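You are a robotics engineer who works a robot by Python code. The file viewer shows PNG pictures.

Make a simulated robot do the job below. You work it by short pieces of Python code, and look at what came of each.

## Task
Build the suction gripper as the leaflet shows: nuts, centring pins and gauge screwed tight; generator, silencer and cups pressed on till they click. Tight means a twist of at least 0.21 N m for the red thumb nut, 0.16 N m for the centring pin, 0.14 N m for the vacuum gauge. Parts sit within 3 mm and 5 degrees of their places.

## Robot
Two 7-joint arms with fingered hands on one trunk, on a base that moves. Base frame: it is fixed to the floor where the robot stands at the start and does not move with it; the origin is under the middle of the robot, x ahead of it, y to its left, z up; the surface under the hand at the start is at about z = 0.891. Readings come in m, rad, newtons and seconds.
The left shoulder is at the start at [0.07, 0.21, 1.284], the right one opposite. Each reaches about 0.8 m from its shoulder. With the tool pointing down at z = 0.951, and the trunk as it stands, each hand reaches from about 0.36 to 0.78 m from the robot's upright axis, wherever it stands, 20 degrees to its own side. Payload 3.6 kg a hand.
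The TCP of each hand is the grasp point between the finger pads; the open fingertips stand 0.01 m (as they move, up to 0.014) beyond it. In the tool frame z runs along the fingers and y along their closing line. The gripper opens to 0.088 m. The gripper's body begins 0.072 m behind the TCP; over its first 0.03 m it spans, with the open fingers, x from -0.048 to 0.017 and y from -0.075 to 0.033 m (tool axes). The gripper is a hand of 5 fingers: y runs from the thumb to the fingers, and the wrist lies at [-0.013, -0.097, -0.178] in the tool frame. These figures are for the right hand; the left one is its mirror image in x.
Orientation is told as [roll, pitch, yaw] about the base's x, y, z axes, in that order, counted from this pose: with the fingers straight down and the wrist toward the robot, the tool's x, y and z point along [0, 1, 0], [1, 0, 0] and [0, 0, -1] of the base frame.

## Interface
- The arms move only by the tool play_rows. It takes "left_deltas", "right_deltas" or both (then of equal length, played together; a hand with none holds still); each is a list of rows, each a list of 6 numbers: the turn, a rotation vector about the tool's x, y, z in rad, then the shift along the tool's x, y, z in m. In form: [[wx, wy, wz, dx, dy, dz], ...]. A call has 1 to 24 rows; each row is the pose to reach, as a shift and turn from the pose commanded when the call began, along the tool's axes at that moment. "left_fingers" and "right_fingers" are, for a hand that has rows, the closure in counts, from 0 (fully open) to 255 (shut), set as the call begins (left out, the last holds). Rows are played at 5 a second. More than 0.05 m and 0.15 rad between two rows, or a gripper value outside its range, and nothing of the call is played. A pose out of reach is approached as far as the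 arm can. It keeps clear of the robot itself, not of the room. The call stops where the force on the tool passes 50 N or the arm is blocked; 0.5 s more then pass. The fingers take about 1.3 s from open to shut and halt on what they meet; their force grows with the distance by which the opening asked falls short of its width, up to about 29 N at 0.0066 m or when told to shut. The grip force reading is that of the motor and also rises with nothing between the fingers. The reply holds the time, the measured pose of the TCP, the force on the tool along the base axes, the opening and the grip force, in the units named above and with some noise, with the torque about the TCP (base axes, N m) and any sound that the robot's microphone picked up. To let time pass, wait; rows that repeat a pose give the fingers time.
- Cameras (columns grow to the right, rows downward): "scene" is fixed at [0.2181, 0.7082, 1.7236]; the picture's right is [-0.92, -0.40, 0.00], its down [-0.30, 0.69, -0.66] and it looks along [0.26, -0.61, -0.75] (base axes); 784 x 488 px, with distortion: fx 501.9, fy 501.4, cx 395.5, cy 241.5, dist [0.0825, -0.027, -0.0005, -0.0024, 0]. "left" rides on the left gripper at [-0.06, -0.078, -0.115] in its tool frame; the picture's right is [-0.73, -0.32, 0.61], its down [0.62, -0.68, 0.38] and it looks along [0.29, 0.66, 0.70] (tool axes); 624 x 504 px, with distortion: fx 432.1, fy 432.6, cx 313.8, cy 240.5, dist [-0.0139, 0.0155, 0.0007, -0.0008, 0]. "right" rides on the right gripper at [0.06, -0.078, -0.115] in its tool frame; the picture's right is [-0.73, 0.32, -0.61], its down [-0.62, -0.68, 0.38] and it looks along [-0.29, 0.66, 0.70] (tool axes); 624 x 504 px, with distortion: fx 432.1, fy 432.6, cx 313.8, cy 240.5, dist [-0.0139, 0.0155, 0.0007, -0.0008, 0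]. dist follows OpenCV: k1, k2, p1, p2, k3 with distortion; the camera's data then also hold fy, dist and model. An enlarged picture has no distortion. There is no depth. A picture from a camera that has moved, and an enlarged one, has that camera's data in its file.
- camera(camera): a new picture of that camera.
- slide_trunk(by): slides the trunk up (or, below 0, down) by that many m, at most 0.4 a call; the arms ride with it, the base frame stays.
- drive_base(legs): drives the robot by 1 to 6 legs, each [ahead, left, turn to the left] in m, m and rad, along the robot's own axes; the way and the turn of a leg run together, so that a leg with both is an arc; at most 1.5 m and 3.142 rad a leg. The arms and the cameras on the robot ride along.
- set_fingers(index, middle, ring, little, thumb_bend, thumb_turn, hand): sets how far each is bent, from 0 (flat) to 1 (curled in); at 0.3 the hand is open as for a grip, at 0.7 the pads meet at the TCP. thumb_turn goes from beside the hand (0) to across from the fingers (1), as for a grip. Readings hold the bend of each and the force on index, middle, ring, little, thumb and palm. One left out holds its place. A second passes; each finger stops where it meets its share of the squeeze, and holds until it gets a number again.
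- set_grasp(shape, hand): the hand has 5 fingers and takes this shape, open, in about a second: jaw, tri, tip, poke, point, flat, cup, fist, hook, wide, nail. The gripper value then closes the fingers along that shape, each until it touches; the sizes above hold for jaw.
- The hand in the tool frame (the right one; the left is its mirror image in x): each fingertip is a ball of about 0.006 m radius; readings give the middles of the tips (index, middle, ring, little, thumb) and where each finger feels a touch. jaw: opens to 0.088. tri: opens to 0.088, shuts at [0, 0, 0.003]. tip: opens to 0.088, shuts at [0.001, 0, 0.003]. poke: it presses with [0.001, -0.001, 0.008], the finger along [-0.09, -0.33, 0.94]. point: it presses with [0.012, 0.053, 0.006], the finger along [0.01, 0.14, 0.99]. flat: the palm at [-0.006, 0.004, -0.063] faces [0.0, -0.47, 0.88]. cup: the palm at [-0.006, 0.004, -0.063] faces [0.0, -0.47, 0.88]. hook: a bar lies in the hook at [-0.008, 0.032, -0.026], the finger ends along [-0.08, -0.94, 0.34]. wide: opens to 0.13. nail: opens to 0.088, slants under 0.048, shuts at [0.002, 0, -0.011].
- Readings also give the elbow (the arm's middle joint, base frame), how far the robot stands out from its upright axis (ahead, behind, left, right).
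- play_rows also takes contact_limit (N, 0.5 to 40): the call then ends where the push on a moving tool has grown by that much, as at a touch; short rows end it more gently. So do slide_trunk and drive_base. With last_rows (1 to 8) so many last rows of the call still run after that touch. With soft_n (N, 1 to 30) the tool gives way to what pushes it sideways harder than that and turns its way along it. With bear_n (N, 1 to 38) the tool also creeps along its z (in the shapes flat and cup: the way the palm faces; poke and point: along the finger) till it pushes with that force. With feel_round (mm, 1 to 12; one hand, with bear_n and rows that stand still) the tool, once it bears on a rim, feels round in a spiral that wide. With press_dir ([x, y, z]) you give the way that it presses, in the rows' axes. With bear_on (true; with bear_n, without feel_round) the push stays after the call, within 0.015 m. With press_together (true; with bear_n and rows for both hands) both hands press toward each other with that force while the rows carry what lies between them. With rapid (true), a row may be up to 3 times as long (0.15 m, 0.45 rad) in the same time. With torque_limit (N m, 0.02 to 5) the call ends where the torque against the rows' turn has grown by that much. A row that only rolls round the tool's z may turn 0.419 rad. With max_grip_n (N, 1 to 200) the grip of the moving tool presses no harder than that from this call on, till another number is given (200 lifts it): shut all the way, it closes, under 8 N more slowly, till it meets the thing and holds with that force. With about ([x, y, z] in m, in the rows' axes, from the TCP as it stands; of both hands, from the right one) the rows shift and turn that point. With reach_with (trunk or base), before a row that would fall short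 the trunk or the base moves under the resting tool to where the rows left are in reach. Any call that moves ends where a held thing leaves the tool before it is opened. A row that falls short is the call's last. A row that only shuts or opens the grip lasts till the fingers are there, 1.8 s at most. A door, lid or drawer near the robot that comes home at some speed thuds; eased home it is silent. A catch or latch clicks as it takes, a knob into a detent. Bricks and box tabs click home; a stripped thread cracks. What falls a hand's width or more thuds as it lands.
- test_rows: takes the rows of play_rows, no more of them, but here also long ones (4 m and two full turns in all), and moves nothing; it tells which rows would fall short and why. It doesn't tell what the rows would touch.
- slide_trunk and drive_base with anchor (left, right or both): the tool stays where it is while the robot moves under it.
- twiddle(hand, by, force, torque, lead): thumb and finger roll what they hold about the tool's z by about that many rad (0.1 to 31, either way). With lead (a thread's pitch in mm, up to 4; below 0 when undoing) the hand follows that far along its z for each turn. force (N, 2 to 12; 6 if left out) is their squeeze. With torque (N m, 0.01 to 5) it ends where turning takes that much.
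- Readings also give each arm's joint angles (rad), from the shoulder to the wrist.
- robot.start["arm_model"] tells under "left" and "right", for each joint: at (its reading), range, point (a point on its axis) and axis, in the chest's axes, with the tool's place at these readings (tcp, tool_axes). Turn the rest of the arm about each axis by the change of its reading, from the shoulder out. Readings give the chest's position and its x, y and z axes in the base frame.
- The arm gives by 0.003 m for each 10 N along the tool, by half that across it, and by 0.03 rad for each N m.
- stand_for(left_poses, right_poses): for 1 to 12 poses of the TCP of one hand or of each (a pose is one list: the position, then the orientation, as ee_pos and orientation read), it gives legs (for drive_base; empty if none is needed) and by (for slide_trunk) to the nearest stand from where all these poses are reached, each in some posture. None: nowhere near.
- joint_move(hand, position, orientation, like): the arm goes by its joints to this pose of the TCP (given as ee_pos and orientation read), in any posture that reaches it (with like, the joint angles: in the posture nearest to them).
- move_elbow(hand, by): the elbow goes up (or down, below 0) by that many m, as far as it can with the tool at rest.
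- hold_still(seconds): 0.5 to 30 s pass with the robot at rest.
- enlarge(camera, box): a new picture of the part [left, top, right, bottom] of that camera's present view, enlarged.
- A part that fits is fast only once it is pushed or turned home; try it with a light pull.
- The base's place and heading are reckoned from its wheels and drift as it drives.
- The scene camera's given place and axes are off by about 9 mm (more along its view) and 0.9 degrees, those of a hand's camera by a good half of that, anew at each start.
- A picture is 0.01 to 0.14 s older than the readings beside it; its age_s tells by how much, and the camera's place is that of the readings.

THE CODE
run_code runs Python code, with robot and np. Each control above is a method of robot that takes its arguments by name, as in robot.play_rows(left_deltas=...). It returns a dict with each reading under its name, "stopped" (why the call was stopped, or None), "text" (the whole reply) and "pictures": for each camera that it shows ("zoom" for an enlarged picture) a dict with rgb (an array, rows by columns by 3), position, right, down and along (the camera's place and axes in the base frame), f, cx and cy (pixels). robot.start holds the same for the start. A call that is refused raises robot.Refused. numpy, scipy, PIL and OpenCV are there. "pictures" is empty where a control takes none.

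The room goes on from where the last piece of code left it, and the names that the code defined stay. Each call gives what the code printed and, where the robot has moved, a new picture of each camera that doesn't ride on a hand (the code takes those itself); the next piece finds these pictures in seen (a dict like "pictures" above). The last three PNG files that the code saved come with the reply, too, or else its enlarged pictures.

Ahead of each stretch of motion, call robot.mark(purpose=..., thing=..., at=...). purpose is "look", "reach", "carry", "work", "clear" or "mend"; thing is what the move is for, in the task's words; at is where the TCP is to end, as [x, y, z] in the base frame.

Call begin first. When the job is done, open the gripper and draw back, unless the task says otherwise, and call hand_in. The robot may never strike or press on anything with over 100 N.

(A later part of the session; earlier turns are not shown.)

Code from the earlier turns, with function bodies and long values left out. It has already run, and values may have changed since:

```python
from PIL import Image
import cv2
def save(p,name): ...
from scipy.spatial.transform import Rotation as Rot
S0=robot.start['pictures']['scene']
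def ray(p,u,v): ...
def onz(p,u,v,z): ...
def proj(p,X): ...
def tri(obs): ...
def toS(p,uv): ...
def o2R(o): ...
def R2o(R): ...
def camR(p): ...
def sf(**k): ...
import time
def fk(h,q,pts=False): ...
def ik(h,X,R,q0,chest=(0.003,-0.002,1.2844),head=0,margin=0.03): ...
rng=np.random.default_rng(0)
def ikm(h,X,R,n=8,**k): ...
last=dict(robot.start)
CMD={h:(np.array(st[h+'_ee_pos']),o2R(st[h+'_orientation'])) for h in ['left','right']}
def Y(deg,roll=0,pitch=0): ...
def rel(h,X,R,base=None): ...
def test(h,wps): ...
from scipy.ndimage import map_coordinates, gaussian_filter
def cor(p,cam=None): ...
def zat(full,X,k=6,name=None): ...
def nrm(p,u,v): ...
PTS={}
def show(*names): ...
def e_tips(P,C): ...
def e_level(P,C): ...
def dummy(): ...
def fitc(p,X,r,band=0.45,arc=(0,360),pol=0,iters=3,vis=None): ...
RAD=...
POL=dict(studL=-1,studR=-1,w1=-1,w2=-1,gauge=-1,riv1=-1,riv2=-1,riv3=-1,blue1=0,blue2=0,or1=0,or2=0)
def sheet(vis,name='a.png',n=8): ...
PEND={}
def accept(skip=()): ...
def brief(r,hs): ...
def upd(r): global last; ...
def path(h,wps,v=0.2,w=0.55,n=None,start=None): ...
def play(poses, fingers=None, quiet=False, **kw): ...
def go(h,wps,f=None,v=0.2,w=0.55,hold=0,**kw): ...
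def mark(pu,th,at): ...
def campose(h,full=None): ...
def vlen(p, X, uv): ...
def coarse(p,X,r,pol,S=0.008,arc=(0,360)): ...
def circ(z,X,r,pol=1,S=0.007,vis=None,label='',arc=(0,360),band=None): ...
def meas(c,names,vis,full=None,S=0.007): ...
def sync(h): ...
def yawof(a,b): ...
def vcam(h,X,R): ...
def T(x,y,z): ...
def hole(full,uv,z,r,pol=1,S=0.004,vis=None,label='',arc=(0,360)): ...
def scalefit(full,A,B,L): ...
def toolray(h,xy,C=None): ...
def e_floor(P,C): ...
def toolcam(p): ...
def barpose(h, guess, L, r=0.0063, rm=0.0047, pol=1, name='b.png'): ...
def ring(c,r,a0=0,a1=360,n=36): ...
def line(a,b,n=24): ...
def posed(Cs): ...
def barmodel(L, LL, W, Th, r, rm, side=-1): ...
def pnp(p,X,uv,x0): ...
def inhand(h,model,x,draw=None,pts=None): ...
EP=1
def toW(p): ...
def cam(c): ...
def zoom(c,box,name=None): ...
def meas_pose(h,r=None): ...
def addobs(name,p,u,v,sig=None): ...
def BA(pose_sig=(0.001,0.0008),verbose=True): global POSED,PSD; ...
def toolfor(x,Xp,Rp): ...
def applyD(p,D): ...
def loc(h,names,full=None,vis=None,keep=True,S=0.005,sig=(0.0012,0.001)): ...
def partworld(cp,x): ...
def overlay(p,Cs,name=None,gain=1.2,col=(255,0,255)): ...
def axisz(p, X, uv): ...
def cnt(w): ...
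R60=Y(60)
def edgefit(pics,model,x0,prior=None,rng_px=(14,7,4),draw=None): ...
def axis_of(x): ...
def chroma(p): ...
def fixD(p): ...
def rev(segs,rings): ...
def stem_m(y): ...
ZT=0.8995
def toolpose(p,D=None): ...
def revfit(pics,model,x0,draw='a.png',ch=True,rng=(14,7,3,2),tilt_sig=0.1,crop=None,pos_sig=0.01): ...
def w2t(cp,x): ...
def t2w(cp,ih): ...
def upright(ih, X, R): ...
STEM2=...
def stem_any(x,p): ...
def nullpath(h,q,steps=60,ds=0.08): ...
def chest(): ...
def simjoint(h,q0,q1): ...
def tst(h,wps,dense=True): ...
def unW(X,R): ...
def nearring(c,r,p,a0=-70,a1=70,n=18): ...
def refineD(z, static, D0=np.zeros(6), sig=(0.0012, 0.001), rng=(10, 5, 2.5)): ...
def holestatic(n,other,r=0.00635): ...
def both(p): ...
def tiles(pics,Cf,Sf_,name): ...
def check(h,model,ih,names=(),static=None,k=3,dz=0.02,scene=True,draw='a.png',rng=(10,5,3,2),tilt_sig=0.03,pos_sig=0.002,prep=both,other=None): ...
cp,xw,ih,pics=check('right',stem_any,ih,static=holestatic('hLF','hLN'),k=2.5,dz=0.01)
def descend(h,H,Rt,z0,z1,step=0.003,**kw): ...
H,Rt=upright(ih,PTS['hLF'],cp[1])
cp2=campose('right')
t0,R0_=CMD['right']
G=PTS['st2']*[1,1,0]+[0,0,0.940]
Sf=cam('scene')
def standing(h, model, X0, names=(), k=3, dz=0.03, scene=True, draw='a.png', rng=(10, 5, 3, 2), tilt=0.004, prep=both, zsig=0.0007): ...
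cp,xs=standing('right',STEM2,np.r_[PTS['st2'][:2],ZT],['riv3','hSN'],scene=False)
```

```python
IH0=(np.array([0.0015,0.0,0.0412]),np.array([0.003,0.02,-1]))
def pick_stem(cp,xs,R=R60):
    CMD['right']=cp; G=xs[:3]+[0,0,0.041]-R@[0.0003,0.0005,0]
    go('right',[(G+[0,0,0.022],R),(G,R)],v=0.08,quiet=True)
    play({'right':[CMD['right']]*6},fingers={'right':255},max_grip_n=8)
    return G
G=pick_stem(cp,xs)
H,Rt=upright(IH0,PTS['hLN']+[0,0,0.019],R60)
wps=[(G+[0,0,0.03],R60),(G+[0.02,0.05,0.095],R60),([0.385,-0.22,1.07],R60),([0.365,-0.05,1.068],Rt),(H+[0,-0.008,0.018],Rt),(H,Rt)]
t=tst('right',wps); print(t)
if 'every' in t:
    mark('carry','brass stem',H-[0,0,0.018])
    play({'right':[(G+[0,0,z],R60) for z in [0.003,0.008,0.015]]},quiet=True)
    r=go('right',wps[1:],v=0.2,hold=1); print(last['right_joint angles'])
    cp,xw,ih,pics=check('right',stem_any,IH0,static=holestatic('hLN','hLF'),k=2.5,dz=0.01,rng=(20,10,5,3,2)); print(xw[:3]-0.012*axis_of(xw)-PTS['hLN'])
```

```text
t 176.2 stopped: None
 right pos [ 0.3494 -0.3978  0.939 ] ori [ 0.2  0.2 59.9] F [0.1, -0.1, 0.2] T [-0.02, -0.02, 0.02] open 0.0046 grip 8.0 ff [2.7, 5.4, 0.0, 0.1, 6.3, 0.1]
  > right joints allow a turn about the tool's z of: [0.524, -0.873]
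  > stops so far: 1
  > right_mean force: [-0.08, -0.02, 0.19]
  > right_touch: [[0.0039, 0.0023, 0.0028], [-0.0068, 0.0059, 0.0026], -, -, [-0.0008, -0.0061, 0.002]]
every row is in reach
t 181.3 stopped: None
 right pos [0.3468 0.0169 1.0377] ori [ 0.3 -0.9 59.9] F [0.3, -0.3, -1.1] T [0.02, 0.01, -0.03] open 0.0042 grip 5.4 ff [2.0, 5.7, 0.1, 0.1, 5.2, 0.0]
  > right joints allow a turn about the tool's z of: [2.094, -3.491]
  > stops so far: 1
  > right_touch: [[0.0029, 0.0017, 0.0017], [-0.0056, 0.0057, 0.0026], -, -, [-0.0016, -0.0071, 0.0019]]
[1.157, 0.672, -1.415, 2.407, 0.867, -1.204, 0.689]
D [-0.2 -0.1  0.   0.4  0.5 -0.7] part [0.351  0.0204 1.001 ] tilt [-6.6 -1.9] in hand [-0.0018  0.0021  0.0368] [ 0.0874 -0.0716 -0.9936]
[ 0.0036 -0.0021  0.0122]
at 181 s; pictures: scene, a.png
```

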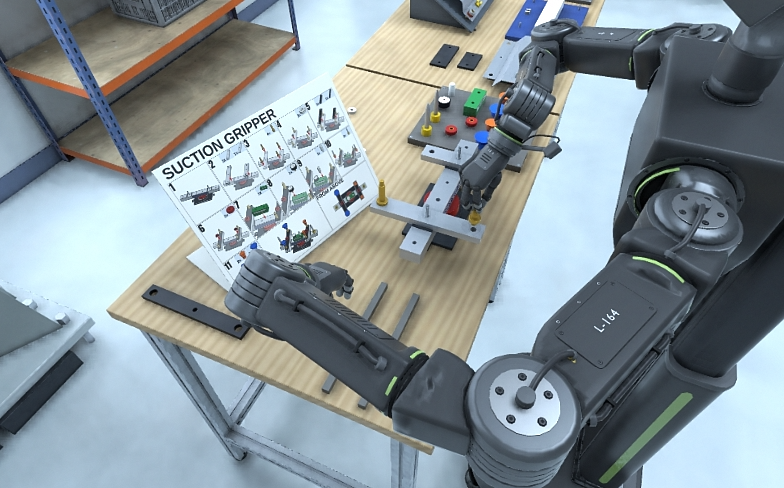

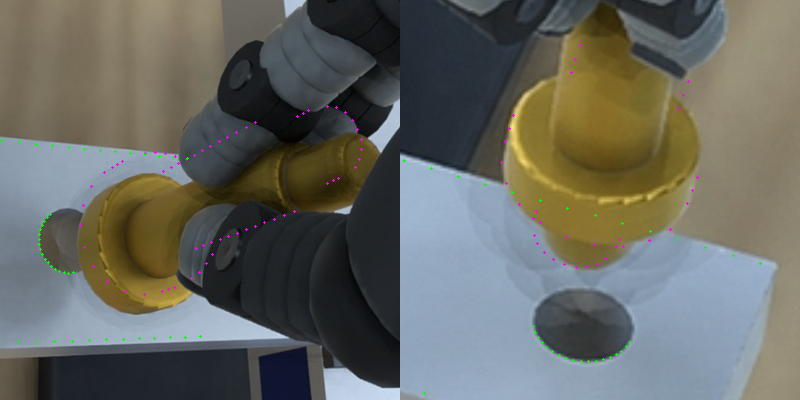

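```python
def cem(pics,model,x0,sig,prep,it=5,n=260):
    GS=[]
    for p in pics:
        im=prep(p)['rgb'].astype(float); pxmm=p['f']/np.linalg.norm(x0[:3]-p['position'])/1000; L=[]
        for b in (1.0,0.45):
            s=gaussian_filter(im,(b*pxmm,b*pxmm,0)); gy,gx=np.gradient(s,axis=(0,1)); L.append((gx*b*pxmm,gy*b*pxmm))
        GS.append(L)
    def score(x,lv):
        tot=0
        for p,L in zip(pics,GS):
            gx,gy=L[lv]; H,W=gx.shape[:2]; v=[]
            for C in model(x,p):
                uv=proj(p,C); tg=np.gradient(uv,axis=0); tg/=np.linalg.norm(tg,axis=1,keepdims=True)+1e-9
                i=np.clip(uv[:,1].round().astype(int),0,H-1); j=np.clip(uv[:,0].round().astype(int),0,W-1)
                v.append(np.sqrt(np.linalg.norm(-gx[i,j]*tg[:,1:]+gy[i,j]*tg[:,:1],axis=1)))
            tot+=np.concatenate(v).mean()
        return tot-0.03*(((x-x0)/sig)**2).sum()
    mu=x0.copy(); C=np.diag(np.array(sig)**2)
    for k in range(it):
        S=rng.multivariate_normal(mu,C,n if k else 2*n); sc=np.array([score(s,0 if k<3 else 1) for s in S]); E=S[np.argsort(-sc)[:n//12]]
        mu=E.mean(0) if k<it-1 else E[:4].mean(0); C=np.cov(E.T)*1.3+np.diag((np.array(sig)*0.06)**2)
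    return mu
def check(h,model,ih,names=(),static=None,k=3,dz=0.02,scene=True,draw='a.png',rng=(8,4,2),tilt_sig=0.03,pos_sig=0.002,prep=both,other=None,search=(0.002,0.002,0.0015,0.03,0.03)):
    full=cam(h); D0=np.zeros(6); sig=np.r_[[0.0012]*3,[0.001]*3]
    if names: _,D0=loc(h,names,full)
    x0=t2w(toolpose(full,D0),ih); z=cor(zat(full,x0[:3]+[0,0,dz],k)); pics=[z]; Rc=camR(z); o=z['position']
    if scene: pics.append(cor(zat(cam('scene'),x0[:3],6)))
    if other: pics.append(other(x0))
    if search:
        x0=cem([applyD(z,D0)]+pics[1:],model,x0,search,chroma if prep is both else prep); ih=w2t(toolpose(full,D0),x0)
    st_=static or (lambda p:[])
    def m(x,p):
        Cs=model(x[:5],p)
        if p['cam']!=h: return Cs
        D=x[5:]; Rm=Rc@Rot.from_rotvec(-D[:3]).as_matrix()@Rc.T; return [(C-o-Rc@D[3:])@Rm.T+o for C in Cs+st_(p)]
    def prior(x):
        a,b=w2t(toolpose(full,x[5:]),x[:5]); return np.r_[(a-ih[0])/pos_sig,(b-ih[1])/tilt_sig,(x[5:]-D0)/sig*(2.5 if names else 1)]
    P=[prep(p) for p in pics]
    for p in P:
        if p['cam']=='scene': p['sc']=1.3
    x=edgefit(P,m,np.r_[x0,D0],prior=prior,rng_px=rng); D=x[5:]; xw=x[:5]; cp=toolpose(full,D); ih2=w2t(cp,xw); pics[0]=applyD(z,D)
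    if draw: tiles(pics,lambda p:model(xw,p),st_,draw)
    print('D',(D*1e3).round(1),'part',xw[:3],'tilt',np.degrees(xw[3:5]).round(1),'in hand',ih2[0],ih2[1]); return cp,xw,ih2,pics
def holestatic(n,other,r=0.00635):
    c=PTS[n]; d=PTS[other]-c; d/=np.linalg.norm(d); s=np.cross([0,0,1],d); sg=np.sign(d[0])
    return lambda p:[nearring(c,r,p,-75,75),line(c+0.0198*s-0.017*d,c+0.0198*s+d*0.03,14),line(c-0.0198*s-d*0.017,c-0.0198*s+d*0.03,14)]
t0=time.time()
cp,xw,ih,pics=check('right',stem_any,(np.array([-0.001,0.0,0.0412]),np.array([0,0.02,-1])),static=holestatic('hLN','hLF'),k=2.5,dz=0.01); print(xw[:3]-0.012*axis_of(xw)-PTS['hLN'],time.time()-t0)
```

```text
D [-0.2  0.1 -0.1  0.4  0.4 -0.8] part [0.3513 0.0174 0.9981] tilt [-0.4 -1.2] in hand [-0.0036 -0.0003  0.0397] [ 0.    -0.007 -1.   ]
[ 0.0025 -0.0052  0.0093] 15.147595882415771
at 181 s; pictures: a.png
```

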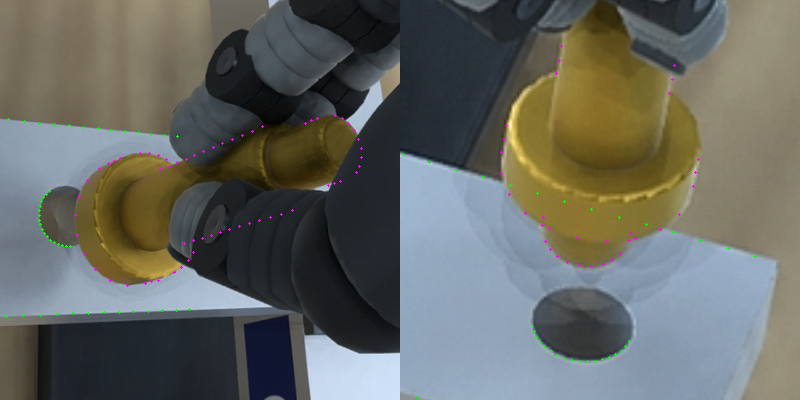

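```python
def place_stem(n,o,cp,xw,ih):
    CMD['right']=cp; off=xw[:3]-0.012*axis_of(xw)-PTS[n]
    if np.linalg.norm(off[:2])>0.002:
        H,Rt=upright(ih,PTS[n]+[0,0,0.0155],cp[1]); go('right',[(H,Rt)],v=0.03,hold=1,quiet=True)
        cp,xw,ih,pics=check('right',stem_any,ih,static=holestatic(n,o),k=2.5,dz=0.01,search=None,rng=(12,6,3,2)); CMD['right']=cp
        off=xw[:3]-0.012*axis_of(xw)-PTS[n]; print('off',off)
        if np.linalg.norm(off[:2])>0.002: return None
    H,Rt=upright(ih,PTS[n],cp[1])
    r=descend('right',H,Rt,xw[2]-PTS[n][2],0.001,contact_limit=2)
    print(t2w(campose('right'),ih)[:3]-PTS[n]); zat(cam('scene'),PTS[n]+[0,0,0.01],6,'b.png'); return r
r=place_stem('hLN','hLF',cp,xw,ih)
```

```text
D [-0.1 -0.3 -0.1 -0.6  0.4 -0.8] part [0.3492 0.024  0.9918] tilt [0.3 0.4] in hand [-0.0037 -0.0003  0.04  ] [-0.0014  0.0049 -1.    ]
off [0.0002 0.001  0.0029]
t 183.9 stopped: None
 right pos [0.3444 0.0221 1.0169] ori [ 0.1 -0.2 60. ] F [-0.9, -0.2, -0.3] T [0.01, -0.02, 0.04] open 0.0052 grip 8.1 ff [1.5, 7.0, 0.0, 0.0, 6.7, 0.0]
  > right joints allow a turn about the tool's z of: [0.349, -3.491]
  > stops so far: 1
  > right_touch: [[0.0035, 0.001, 0.0019], [-0.0068, 0.0068, 0.0031], -, -, [-0.001, -0.0054, 0.0019]]
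[ 0.0013 -0.0006 -0.0009]
at 184 s; pictures: scene, a.png, b.png
```

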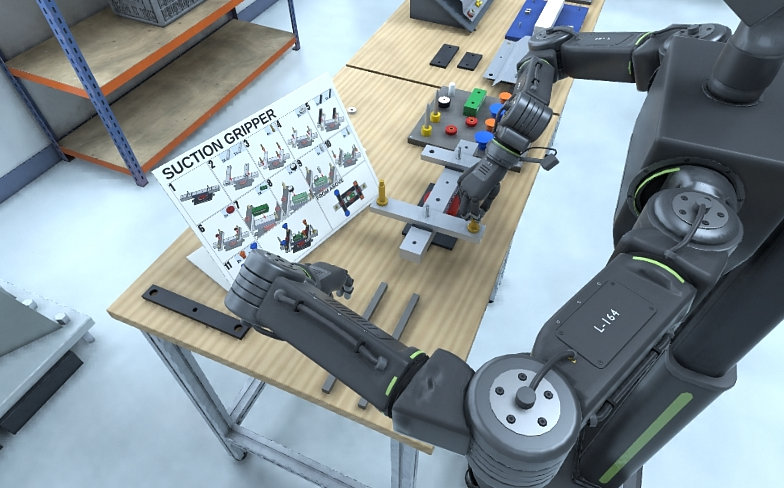

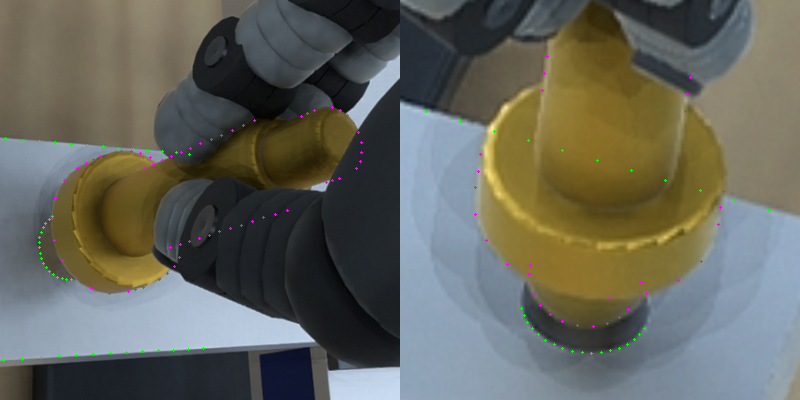

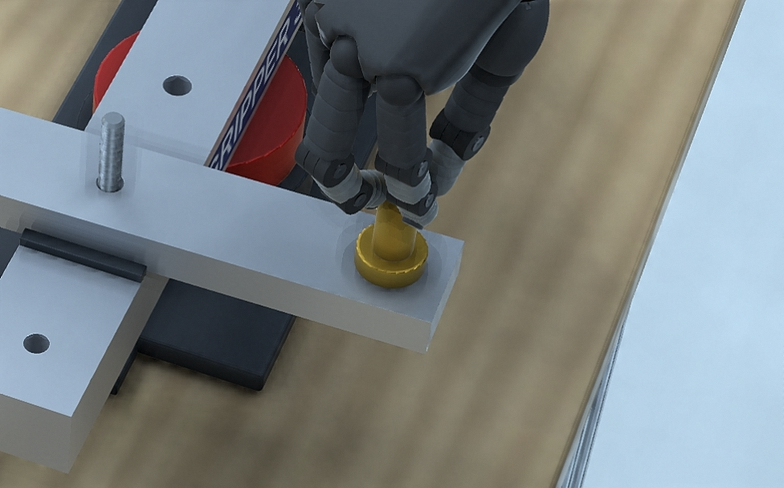

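```python
def next_stem(s):
    t0,R0_=CMD['right']; mark('clear','brass stem',t0+[0,0,0.05])
    play({'right':[CMD['right']]*3},fingers={'right':cnt(0.042)},quiet=True)
    G=PTS[s]*[1,1,0]+[0,0,0.940]; mark('reach','brass stem',G)
    m=t0+(G-t0)*0.25; m[2]=1.06; m2=t0+(G-t0)*0.8; m2[2]=1.02
    go('right',[(t0+[0,0,0.04],R60),(m,R60),(m2,R60),(G+[0,0,0.04],R60)],v=0.22,hold=1); print(last['right_joint angles'])
    return standing('right',STEM2,np.r_[PTS[s][:2],ZT-0.0005],scene=False,draw='c.png',rng=(14,7,3,2))
def pick_stem(cp,xs,R=R60):
    CMD['right']=cp; G=xs[:3]+[0,0,0.041]-R@[0.001,0.0005,0]
    go('right',[(G+[0,0,0.022],R),(G,R)],v=0.08,quiet=True)
    play({'right':[CMD['right']]*6},fingers={'right':255},max_grip_n=8)
    f=last['right_finger forces']; return G,(np.array([0.0018 if f[0]>f[1] else -0.003,0,0.0408]),np.array([0,0.01,-1]))
def carry_stem(G,ih,n,o,via):
    H,Rt=upright(ih,PTS[n]+[0,0,0.019],R60); wps=[(np.array(v),R60) for v in via]+[(H+[0,-0.008,0.016],Rt),(H,Rt)]
    t=tst('right',[(G+[0,0,0.015],R60)]+wps); print(t)
    assert 'every' in t
    mark('carry','brass stem',H-[0,0,0.018])
    play({'right':[(G+[0,0,z],R60) for z in [0.003,0.008,0.015]]},quiet=True)
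    r=go('right',wps,v=0.2,hold=1); print(last['right_joint angles'])
    out=check('right',stem_any,ih,static=holestatic(n,o),k=2.5,dz=0.01); print(out[1][:3]-0.012*axis_of(out[1])-PTS[n]); return out
cp,xs=next_stem('st3')
G,ih=pick_stem(cp,xs)
cp,xw,ih,pics=carry_stem(G,ih,'hSF','hSN',[G+[0.015,0.02,0.07],[0.44,-0.34,1.04],[0.5,-0.23,1.06]])
```

```text
t 187.6 stopped: None
 right pos [ 0.3463 -0.0688  1.0586] ori [ 0.2  0.2 59.9] F [0.4, -0.7, -0.4] T [-0.02, 0.0, 0.03] open 0.0410 grip 0.1 ff [0.0, 0.0, 0.0, 0.1, 0.0, 0.0]
  > right hand out of reach, approached as far as the arm can: row 5 (row 5: joint 4 at its end (1 is at the shoulder); short by 0.024 m and 0.0 rad)
  > right joints allow a turn about the tool's z of: [0.0, -3.491]
  > stops so far: 1
[1.23, 1.025, -1.379, 2.517, 1.101, -1.07, 0.492]
Traceback (most recent call last):
  File "code85", line 8, in next_stem
    return standing('right',STEM2,np.r_[PTS[s][:2],ZT-0.0005],scene=False,draw='c.png',rng=(14,7,3,2))
  File "code81", line 22, in standing
    x=edgefit(P,m,np.r_[x0,D0],prior=lambda x:np.r_[(x[:3]-x0[:3])/[0.001,0.001,zsig],x[3:5]/tilt,(x[5:]-D0)/sig*(2.5 if names else 1)],rng_px=rng)
  File "code63", line 24, in edgefit
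    x=least_squares(f,x,x_scale=1e-3).x
      ~~~~~~~~~~~~~^^^^^^^^^^^^^^^^^^
  File "code63", line 22, in f
    r=np.concatenate(r); c=max(0.5,Rg/6); r=np.sign(r)*c*np.sqrt(np.log1p((r/c)**2))
ValueError: need at least one array to concatenate
at 188 s; pictures: scene, 460_zoom.png
```

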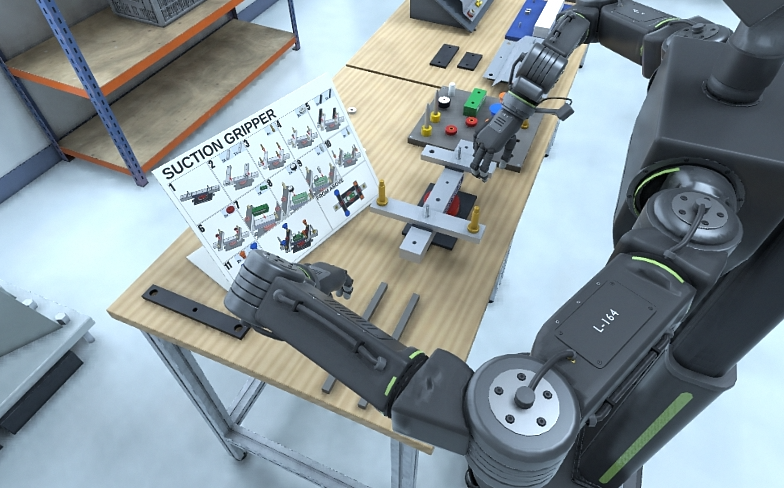

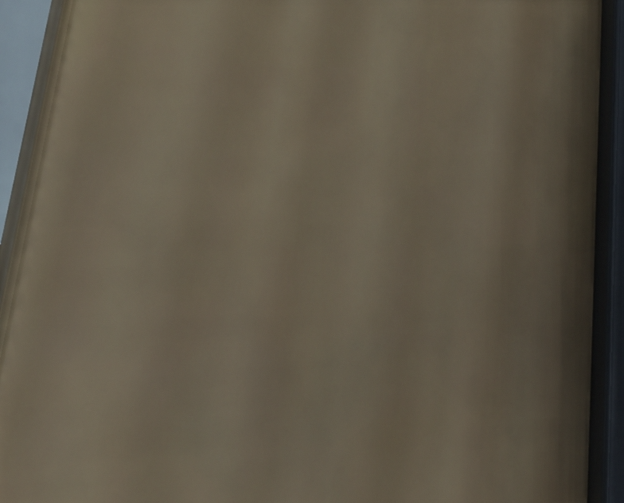

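```python
class Halt(Exception): pass
def go(h,wps,f=None,v=0.2,w=0.55,hold=0,pre=True,**kw):
    P=path(h,wps,v,w)
    if pre and len(P)>4:
        t=tst(h,P,dense=False)
        if 'every' not in t: raise Halt(t)
    r=play({h:P+[P[-1]]*hold},fingers=None if f is None else {h:f},**kw)
    if 'out of reach' in r['text'] or (r['stopped'] and 'contact_limit' not in kw): raise Halt('fell short or stopped')
    return r
sync('right'); G=PTS['st3']*[1,1,0]+[0,0,0.940]
go('right',[([0.39,-0.17,1.05],R60),([0.38,-0.36,1.015],R60),(G+[0,0,0.04],R60)],v=0.22,hold=1); print(last['right_joint angles'])
cp,xs=standing('right',STEM2,np.r_[PTS['st3'][:2],ZT-0.0005],scene=False,draw='c.png',rng=(14,7,3,2))
G,ih=pick_stem(cp,xs)
cp,xw,ih,pics=carry_stem(G,ih,'hSF','hSN',[G+[0.015,0.02,0.07],[0.44,-0.34,1.04],[0.5,-0.23,1.06]])
```

```text
t 191.1 stopped: None
 right pos [ 0.3532 -0.463   0.979 ] ori [ 0.2  0.1 59.9] F [0.5, 1.0, -0.8] T [0.01, 0.0, -0.03] open 0.0410 grip 0.0 ff [0.0, 0.0, 0.1, 0.0, 0.1, 0.1]
  > right joints allow a turn about the tool's z of: [0.698, -0.524]
  > stops so far: 1
[1.056, 1.744, -1.515, 1.682, 2.342, -0.935, -1.503]
D [ 0.1  0.   0.   0.4 -0.6 -0.6] part [ 0.3535 -0.4613  0.8985] d [ 0.1 -0.2 -0.5] tilt [-0.1 -0. ] tool [ 0.3553 -0.4603  0.9797]
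t 195.4 stopped: None
 right pos [ 0.3514 -0.4644  0.9378] ori [ 0.1 -0.3 60.2] F [0.0, 0.1, 0.1] T [0.0, -0.01, 0.01] open 0.0069 grip 7.6 ff [5.0, 4.4, 0.1, 0.0, 6.8, 0.0]
  > right joints allow a turn about the tool's z of: [0.698, -0.873]
  > stops so far: 1
  > right_mean force: [-0.06, -0.07, 0.08]
  > right_touch: [[0.0045, 0.0072, 0.0035], [-0.0053, 0.0043, 0.0036], -, -, [0.0008, -0.006, 0.0013]]
every row is in reach
t 200.2 stopped: None
 right pos [ 0.5108 -0.178   1.0363] ori [ 0.1 -1.  60.3] F [0.9, -0.3, -0.7] T [-0.01, 0.0, -0.01] open 0.0070 grip 8.2 ff [5.1, 3.5, 0.0, 0.1, 6.2, 0.0]
  > right joints allow a turn about the tool's z of: [2.793, -1.396]
  > stops so far: 1
  > right_touch: [[0.005, 0.0072, 0.0035], [-0.005, 0.0037, 0.0025], -, -, [0.0002, -0.0051, 0.0029]]
[1.293, 1.07, -1.407, 1.85, 1.639, -0.895, -0.358]
D [ 0.2  0.3 -0.3  0.9 -0.5 -1.1] part [ 0.5112 -0.1739  0.9985] tilt [1.8 0.9] in hand [ 0.0015 -0.0004  0.0395] [-0.0213  0.0462 -0.9987]
[-0.0019  0.      0.0097]
at 200 s; pictures: scene, c.png, a.png
```

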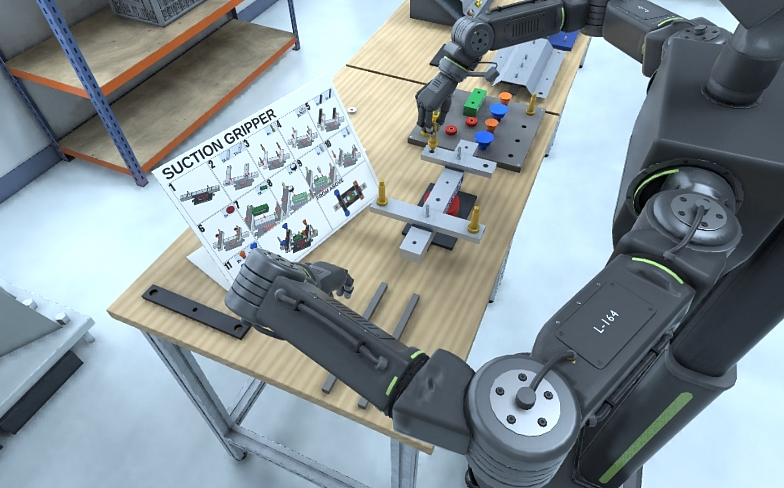

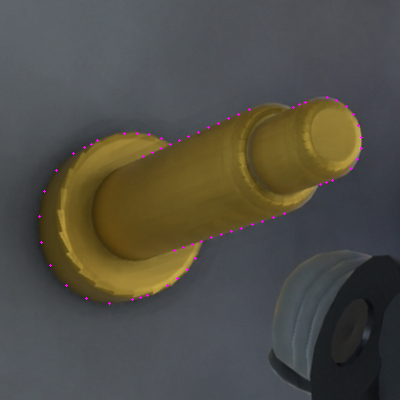

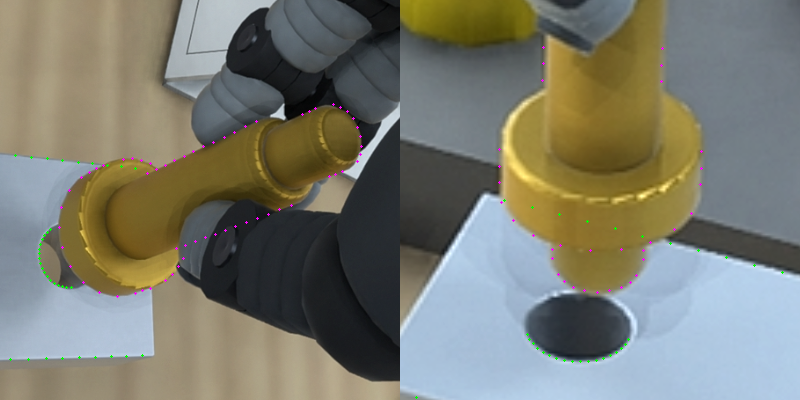

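```python
r=place_stem('hSF','hSN',cp,xw,ih)
assert r is not None and not r['stopped']
zat(cam('scene'),PTS['hSF']+[0,0,0.01],6,'b.png')
```

```text
t 202.2 stopped: None
 right pos [ 0.5105 -0.1792  1.0171] ori [-0.9 -2.3 60.4] F [0.2, -0.3, -0.2] T [-0.02, -0.02, 0.0] open 0.0071 grip 7.3 ff [5.1, 4.1, 0.0, 0.0, 6.5, 0.0]
  > right joints allow a turn about the tool's z of: [3.142, -1.571]
  > stops so far: 1
  > right_touch: [[0.0046, 0.0067, 0.003], [-0.0045, 0.0036, 0.005], -, -, [0.0007, -0.0056, 0.003]]
[-0.0007  0.0001 -0.0005]
at 202 s; pictures: scene, b.png
```

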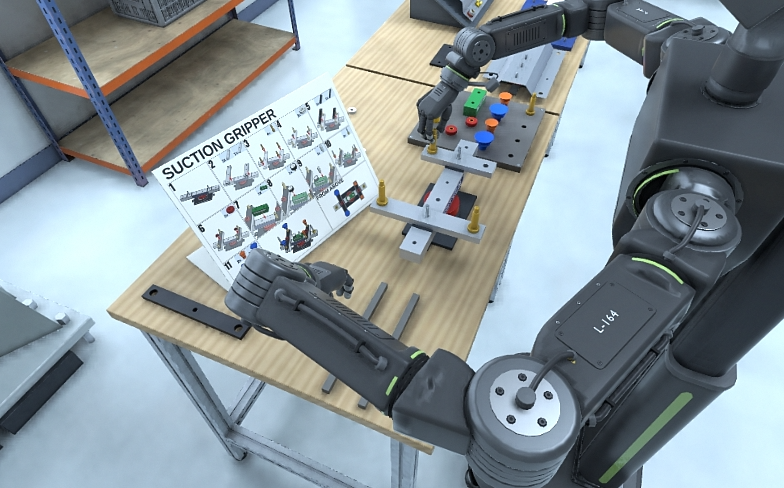

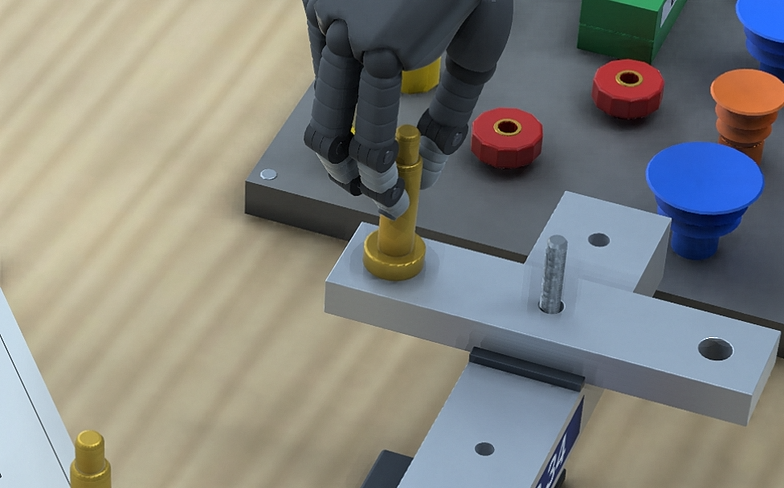

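```python
cp,xs=next_stem('st4')
G,ih=pick_stem(cp,xs)
cp,xw,ih,pics=carry_stem(G,ih,'hSN','hSF',[G+[0.005,0.04,0.07],[0.375,-0.33,1.045],[0.382,-0.23,1.058]])
```

```text
t 208.3 stopped: None
 right pos [ 0.3516 -0.529   0.9763] ori [ 0.2  0.  59.9] F [0.0, 0.6, 0.0] T [-0.04, -0.02, 0.0] open 0.0407 grip 0.0 ff [0.0, 0.0, 0.0, 0.1, 0.0, 0.0]
  > right joints allow a turn about the tool's z of: [0.873, -0.349]
  > stops so far: 1
[1.028, 1.686, -1.499, 1.393, 2.447, -1.1, -1.698]
D [-0.2  0.1 -0.1  0.8 -0.2 -1.1] part [ 0.3531 -0.5262  0.8984] d [ 0.1  0.3 -0.6] tilt [ 0.  -0.1] tool [ 0.3535 -0.526   0.9781]
t 212.4 stopped: None
 right pos [ 0.3499 -0.5314  0.941 ] ori [ 0.2  0.  59.9] F [0.7, 0.3, -0.3] T [-0.02, -0.02, 0.04] open 0.0064 grip 5.3 ff [3.6, 2.4, 0.0, 0.0, 5.2, 0.0]
  > right joints allow a turn about the tool's z of: [0.873, -0.524]
  > stops so far: 1
  > right_mean force: [0.12, -0.07, 0.08]
  > right_touch: [[0.0051, 0.0064, 0.0047], [-0.0043, 0.0064, 0.0027], -, -, [-0.0013, -0.0059, 0.0022]]
every row is in reach
t 217.3 stopped: None
 right pos [ 0.381  -0.1803  1.0373] ori [ 0.  -0.7 59.9] F [-0.1, -0.2, -0.5] T [0.0, 0.02, -0.05] open 0.0071 grip 8.4 ff [4.6, 4.5, 0.0, 0.0, 6.7, 0.0]
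  > right joints allow a turn about the tool's z of: [0.349, -3.142]
  > stops so far: 1
  > right_touch: [[0.0055, 0.0052, 0.0036], [-0.0065, 0.006, 0.003], -, -, [-0.0007, -0.005, 0.0017]]
[1.169, 1.389, -1.367, 2.361, 1.436, -0.831, -0.091]
D [-0.1  0.2 -0.3  0.1  0.2 -1.9] part [ 0.3842 -0.1769  0.997 ] tilt [0.7 0.7] in hand [-0.0011  0.0005  0.0414] [-0.0056  0.0269 -0.9996]
[ 0.001  -0.002   0.0082]
at 217 s; pictures: scene, c.png, a.png
```

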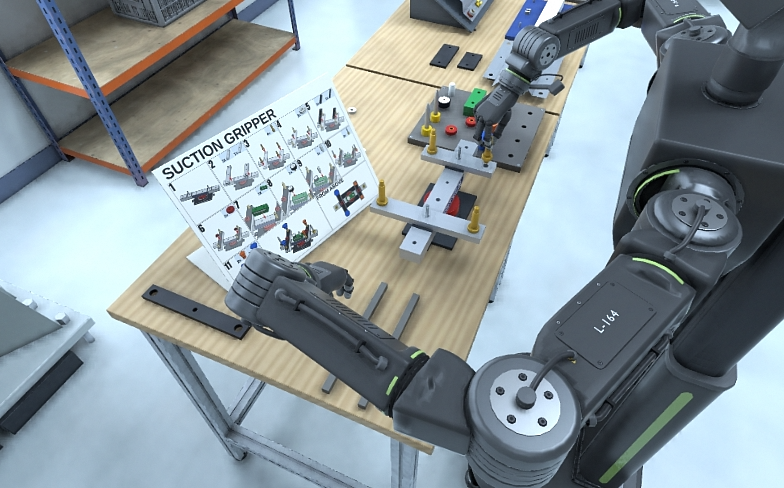

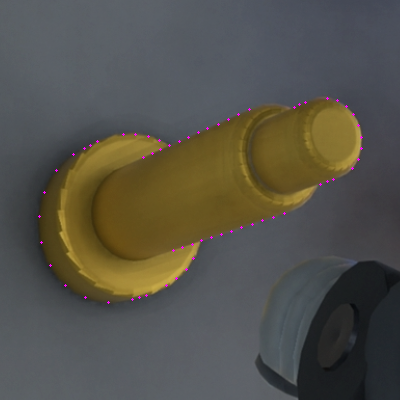

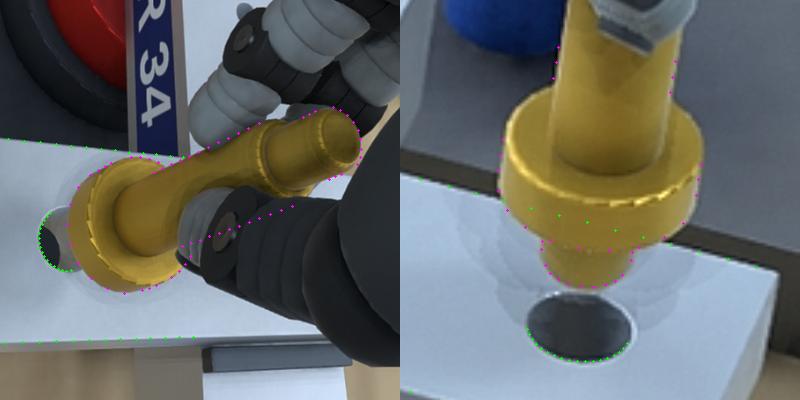

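```python
r=place_stem('hSN','hSF',cp,xw,ih)
assert r is not None and not r['stopped']
```

```text
D [-0.3 -0.  -0.2 -0.2  0.7 -1.3] part [ 0.3841 -0.1743  0.992 ] tilt [-0.2  0.4] in hand [-0.0014  0.0003  0.0413] [ 0.0013  0.0296 -0.9996]
off [0.0012 0.0006 0.0032]
t 219.9 stopped: None
 right pos [ 0.3792 -0.1798  1.0193] ori [ 0.4 -1.7 59.9] F [-0.3, -0.8, -1.1] T [0.0, -0.04, 0.0] open 0.0062 grip 8.4 ff [3.9, 4.5, 0.0, 0.0, 6.8, 0.0]
  > right joints allow a turn about the tool's z of: [0.524, -3.316]
  > stops so far: 1
  > right_touch: [[0.0052, 0.0056, 0.0031], [-0.0045, 0.0062, 0.0027], -, -, [-0.001, -0.005, 0.003]]
[-0.0001  0.0006  0.    ]
at 220 s; pictures: scene, a.png, b.png
```

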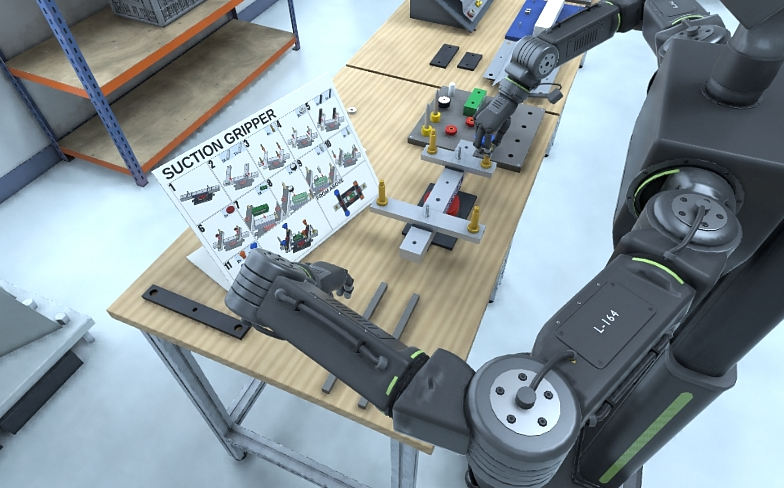

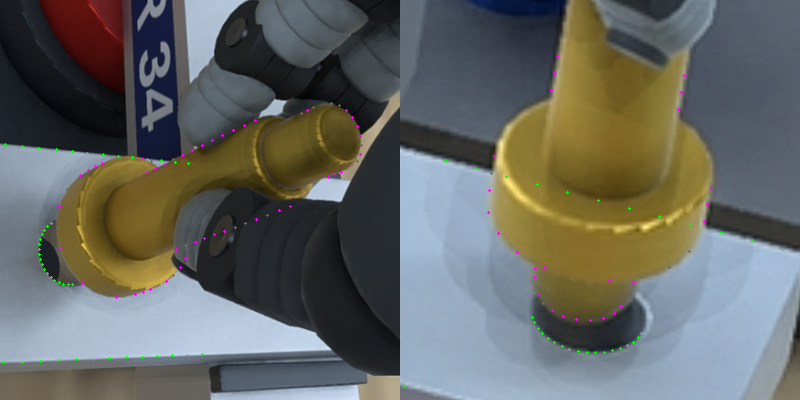

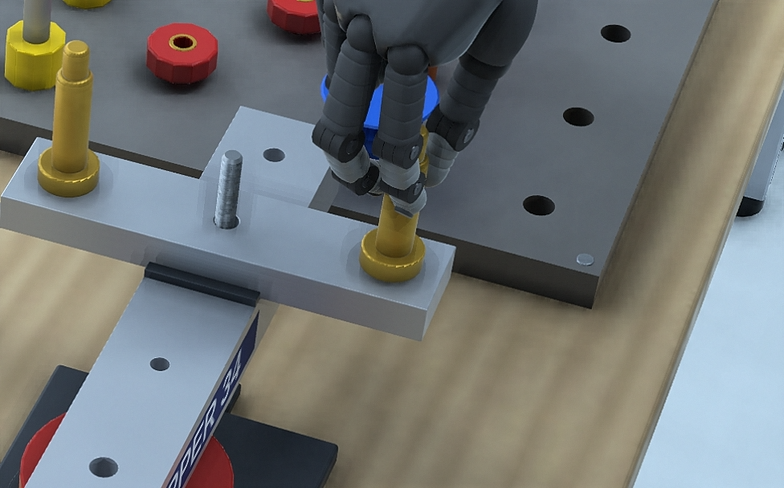

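```python
t0,R0_=CMD['right']; mark('clear','brass stem',[0.55,-0.25,1.07])
play({'right':[CMD['right']]*3},fingers={'right':cnt(0.042)},quiet=True)
go('right',[(t0+[0,0,0.045],R60),([0.45,-0.25,1.075],Y(45)),([0.55,-0.24,1.07],Y(30))],v=0.2); print(last['right_joint angles'])
Sf=cam('scene'); z=zoom('scene',[540,0,784,488],'a.png')
def onplane(p,uv,k,val): o,d=ray(cor(p),*uv); return o+d*(val-o[k])/d[k]
for uv in [(622,240),(625,165),(648,108),(683,27),(632,250)]: print(uv,[onplane(S0,uv,1,y).round(3) for y in (0.14,0.0,-0.14)])
print('column',[onplane(Sf,uv,1,0.06).round(3) for uv in [(670,305),(585,428)]])
vis=[]
for n,uv,r_ in [('klF',(153,293),.0078),('klM',(194,310),.0047),('klN',(238,328),.0078)]:
    X,zz,uv2=hole(Sf,uv,0.891,r_,pol=0,vis=vis,label=n); PTS[n]=X; RAD[n]=r_; POL[n]=0
save(cam('right'),'b.png'); sheet(vis,'c.png',3)
```

```text
t 224.2 stopped: None
 right pos [ 0.5477 -0.2441  1.07  ] ori [ 0.2  0.1 29.6] F [0.4, -0.5, -0.4] T [0.02, 0.0, -0.01] open 0.0419 grip 0.1 ff [0.1, 0.1, 0.1, 0.0, 0.0, 0.1]
  > right joints allow a turn about the tool's z of: [2.094, -1.222]
  > stops so far: 1
[1.269, 1.138, -1.276, 1.843, 1.332, -0.986, 0.206]
(622, 240) [array([0.114, 0.14 , 1.173]), array([0.088, 0.   , 1.038]), array([ 0.062, -0.14 ,  0.903])]
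(625, 165) [array([0.152, 0.14 , 1.299]), array([0.135, 0.   , 1.196]), array([ 0.118, -0.14 ,  1.092])]
(648, 108) [array([0.155, 0.14 , 1.381]), array([0.139, 0.   , 1.298]), array([ 0.123, -0.14 ,  1.215])]
(683, 27) [array([0.156, 0.14 , 1.473]), array([0.141, 0.   , 1.413]), array([ 0.125, -0.14 ,  1.352])]
(632, 250) [array([0.096, 0.14 , 1.159]), array([0.066, 0.   , 1.021]), array([ 0.035, -0.14 ,  0.883])]
column [array([-0.017,  0.06 ,  0.977]), array([-0.024,  0.06 ,  0.424])]
klF [0.8956 0.3586 0.891 ] r 7.90 res 0.08
klM [0.7957 0.3605 0.891 ] r 4.79 res 0.07
klN [0.6958 0.3625 0.891 ] r 7.96 res 0.12
at 224 s; pictures: scene, a.png, b.png, c.png
```

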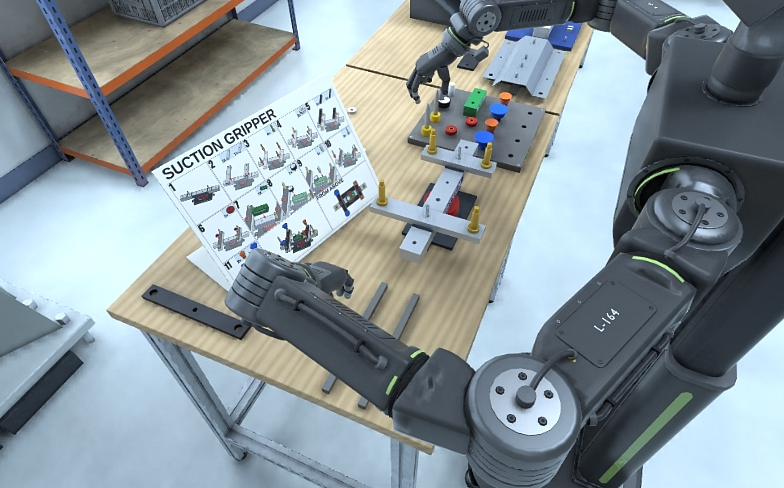

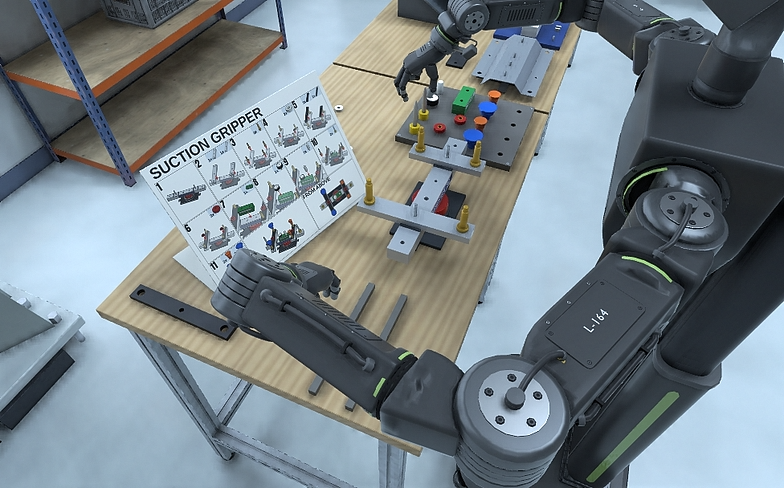

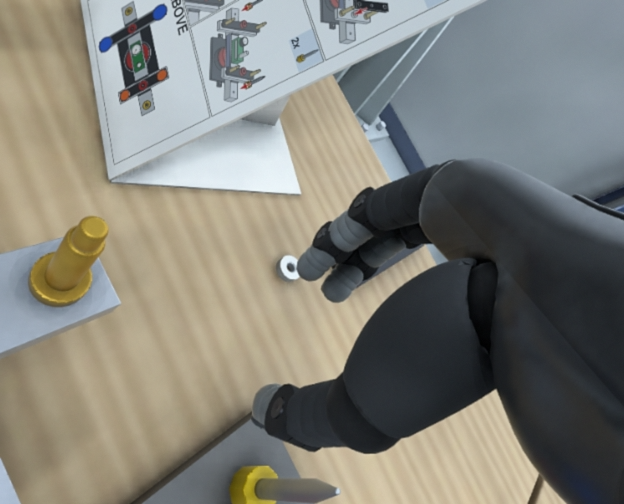

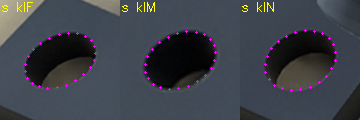

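```python
show('w1','w2','ksN','ksM','ksF')
def reach(h,X,R,b,seeds=None):
    seeds=seeds or [[1.3,0.8,-1.4,1.2,1.6,-0.8,0.],[1.5,0.4,-2.0,0.8,2.0,-1.0,-1.2],[1.2,1.2,-1.3,2.2,1.3,-0.8,0.2]]
    best=min((ik(h,X,R,np.array(s),chest=np.array([b[0],b[1],1.285+b[3]]),head=b[2],margin=0.06) for s in seeds),key=lambda a:a[1]); return round(best[1]*1e3),round(float(best[0][3]),2)
for b in [(0.12,0,0,0),(0.15,0,0,0),(0.18,0,0,0),(0.15,-0.05,0,0),(0.12,-0.05,0,-0.05),(0.12,-0.08,0,0),(0.18,-0.05,0,0.03)]:
    print(b,'w1',[reach('right',[0.718,-0.209,0.888],Y(y),b) for y in (0,30,60)],'w2',[reach('right',[0.82,-0.362,0.888],Y(y),b) for y in (-20,0,20)],'SR',[reach('right',[0.4485,-0.174,1.02],Y(y),b) for y in (75,90,110)],'SL',[reach('right',[0.449,0.025,1.02],Y(y),b) for y in (75,90)])
for b in [(0.25,0,0,0),(0.25,0,0,-0.05),(0.25,-0.08,0,-0.05),(0.25,0.04,0,-0.05),(0.22,-0.08,0.3,-0.05),(0.2,-0.08,0.4,-0.05),(0.2,0.04,-0.2,-0.05)]:
    print(b,'short',reach('right',[0.854,-0.242,0.89],Y(90),b),'long',reach('left',[0.796,0.36,0.89],Y(-90),b))
```

```text
w1 [ 0.7183 -0.2096  0.889 ] [0.8 0.8 0.8]
w2 [ 0.8208 -0.3622  0.889 ] [1.  1.  0.8]
ksN [ 0.7903 -0.2423  0.8911] [1.1 0.9 1. ]
ksM [ 0.8551 -0.2426  0.8911] [1.2 1.  1. ]
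ksF [ 0.9199 -0.243   0.8911] [1.4 1.1 1.1]
(0.12, 0, 0, 0) w1 [(0, 1.45), (0, 1.33), (0, 1.05)] w2 [(0, 0.47), (1, 0.19), (18, 0.2)] SR [(0, 2.4), (0, 2.32), (0, 2.2)] SL [(0, 2.3), (0, 2.22)]
(0.15, 0, 0, 0) w1 [(0, 1.59), (0, 1.48), (0, 1.24)] w2 [(0, 0.86), (0, 0.78), (0, 0.48)] SR [(12, 2.45), (0, 2.42), (0, 2.31)] SL [(0, 2.4), (0, 2.32)]
(0.18, 0, 0, 0) w1 [(0, 1.72), (0, 1.62), (0, 1.41)] w2 [(0, 1.09), (0, 1.03), (0, 0.85)] SR [(34, 2.45), (15, 2.45), (0, 2.42)] SL [(8, 2.45), (0, 2.41)]
(0.15, -0.05, 0, 0) w1 [(0, 1.59), (0, 1.51), (0, 1.28)] w2 [(0, 0.95), (0, 0.91), (0, 0.73)] SR [(18, 2.45), (0, 2.45), (0, 2.33)] SL [(0, 2.29), (0, 2.22)]
(0.12, -0.05, 0, -0.05) w1 [(0, 1.56), (0, 1.47), (0, 1.23)] w2 [(0, 0.85), (0, 0.8), (0, 0.57)] SR [(5, 2.45), (0, 2.38), (0, 2.26)] SL [(0, 2.24), (0, 2.16)]
(0.12, -0.08, 0, 0) w1 [(0, 1.43), (0, 1.35), (0, 1.11)] w2 [(0, 0.69), (0, 0.65), (0, 0.31)] SR [(0, 2.43), (0, 2.34), (0, 2.22)] SL [(0, 2.13), (0, 2.05)]
(0.18, -0.05, 0, 0.03) w1 [(0, 1.64), (0, 1.56), (0, 1.36)] w2 [(0, 1.07), (0, 1.03), (0, 0.88)] SR [(30, 2.45), (11, 2.45), (0, 2.4)] SL [(0, 2.33), (0, 2.26)]
(0.25, 0, 0, 0) short (3, 0.2) long (0, 0.58)
(0.25, 0, 0, -0.05) short (0, 0.6) long (0, 0.8)
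(0.25, -0.08, 0, -0.05) short (0, 0.77) long (18, 0.56)
(0.25, 0.04, 0, -0.05) short (0, 0.38) long (0, 0.96)
(0.22, -0.08, 0.3, -0.05) short (0, 1.0) long (72, 0.3)
(0.2, -0.08, 0.4, -0.05) short (0, 0.96) long (101, 0.21)
(0.2, 0.04, -0.2, -0.05) short (68, 0.19) long (0, 0.82)
at 224 s; pictures: none, as the robot has not moved
```

```python
def drive(legs,**kw):
    global EP
    r=upd(robot.drive_base(legs=legs,**kw)); EP+=1; brief(r,[]); print(r['robot x, y, heading'])
    for h in CMD: CMD[h]=meas_pose(h)
    return r
W1=PTS['w1'].copy(); ZTAB=0.881
mark('reach','white spacer',W1)
drive([[0.14,-0.06,0.0]])
r=upd(robot.set_grasp(shape='nail',hand='right')); print(r['right_fingertips'],r['right_opening'])
sync('right')
go('right',[(W1*[1,1,0]+[0,0,0.945],Y(50))],f=cnt(0.036),v=0.15,hold=3); print(last['right_fingertips'],last['right_joint angles'])
Rf=cam('right'); save(Rf,'a.png')
```

```text
t 226.5 stopped: None
  > stops so far: 1
[0.1441, -0.0458, 0.004]
[[-0.0003, 0.0483, 0.0022], [-0.0063, -0.0041, -0.0368], [-0.0214, -0.0057, -0.0461], [-0.0297, -0.0068, -0.0518], [0.0002, -0.0499, 0.0016]] 0.0858
t 229.7 stopped: None
 right pos [ 0.7183 -0.2112  0.9456] ori [-0.1  0.2 50. ] F [0.1, -0.8, 0.1] T [0.03, -0.03, 0.0] open 0.0354 grip 0.2 ff [0.0, 0.0, 0.0, 0.0, 0.0, 0.1]
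  > right joints allow a turn about the tool's z of: [2.618, -1.047]
  > stops so far: 1
  > right_mean force: [0.1, 0.18, -0.28]
[[0.0015, 0.0234, -0.0102], [-0.0075, -0.0031, -0.0396], [-0.0211, -0.0057, -0.0472], [-0.0312, -0.007, -0.0519], [0.0014, -0.0254, -0.0111]] [1.098, 0.794, -1.339, 1.497, 1.4, -0.801, -0.251]
at 230 s; pictures: scene, a.png
```

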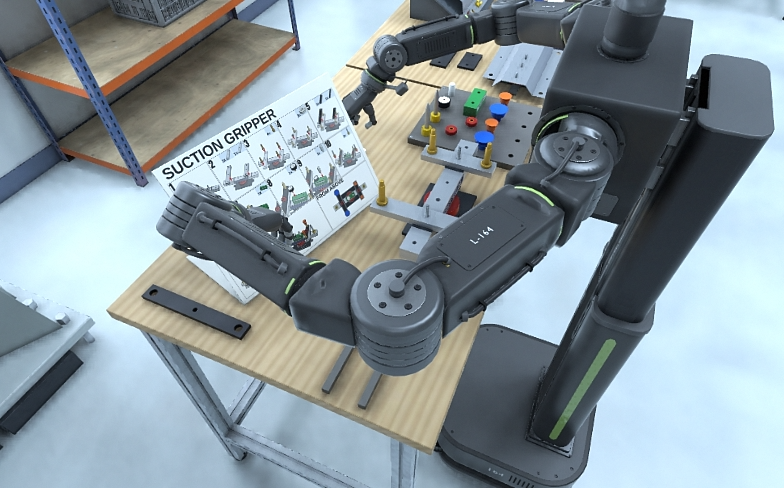

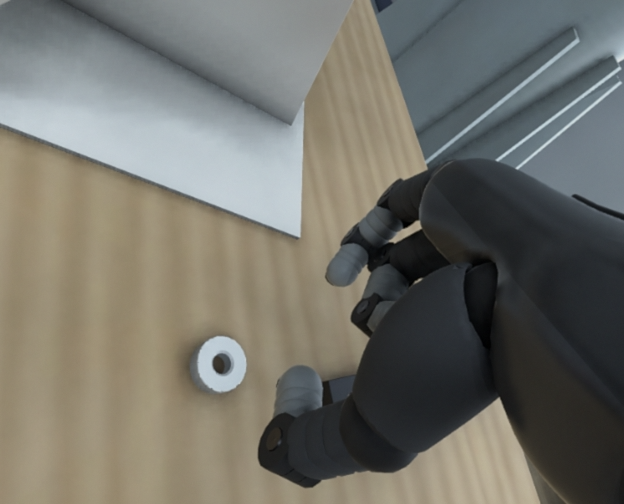

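```python
vis=[]; PEND.clear(); meas('right',['w1'],vis,Rf,S=0.012); Lf=cam('left'); meas('left',['bL','bBig','bSmall','riv3'],vis,Lf,S=0.012); sheet(vis,'b.png',5); save(Lf,'a.png')
zw=zat(Rf,PTS['w1'],6,'c.png')
```

```text
r w1 d [-1.7  1.9] r 11.86 res 0.03  | 
l bL d [-1.9  0.9] r 4.39 res 0.04  | bBig out | bSmall out | riv3 out |
at 230 s; pictures: b.png, a.png, c.png
```

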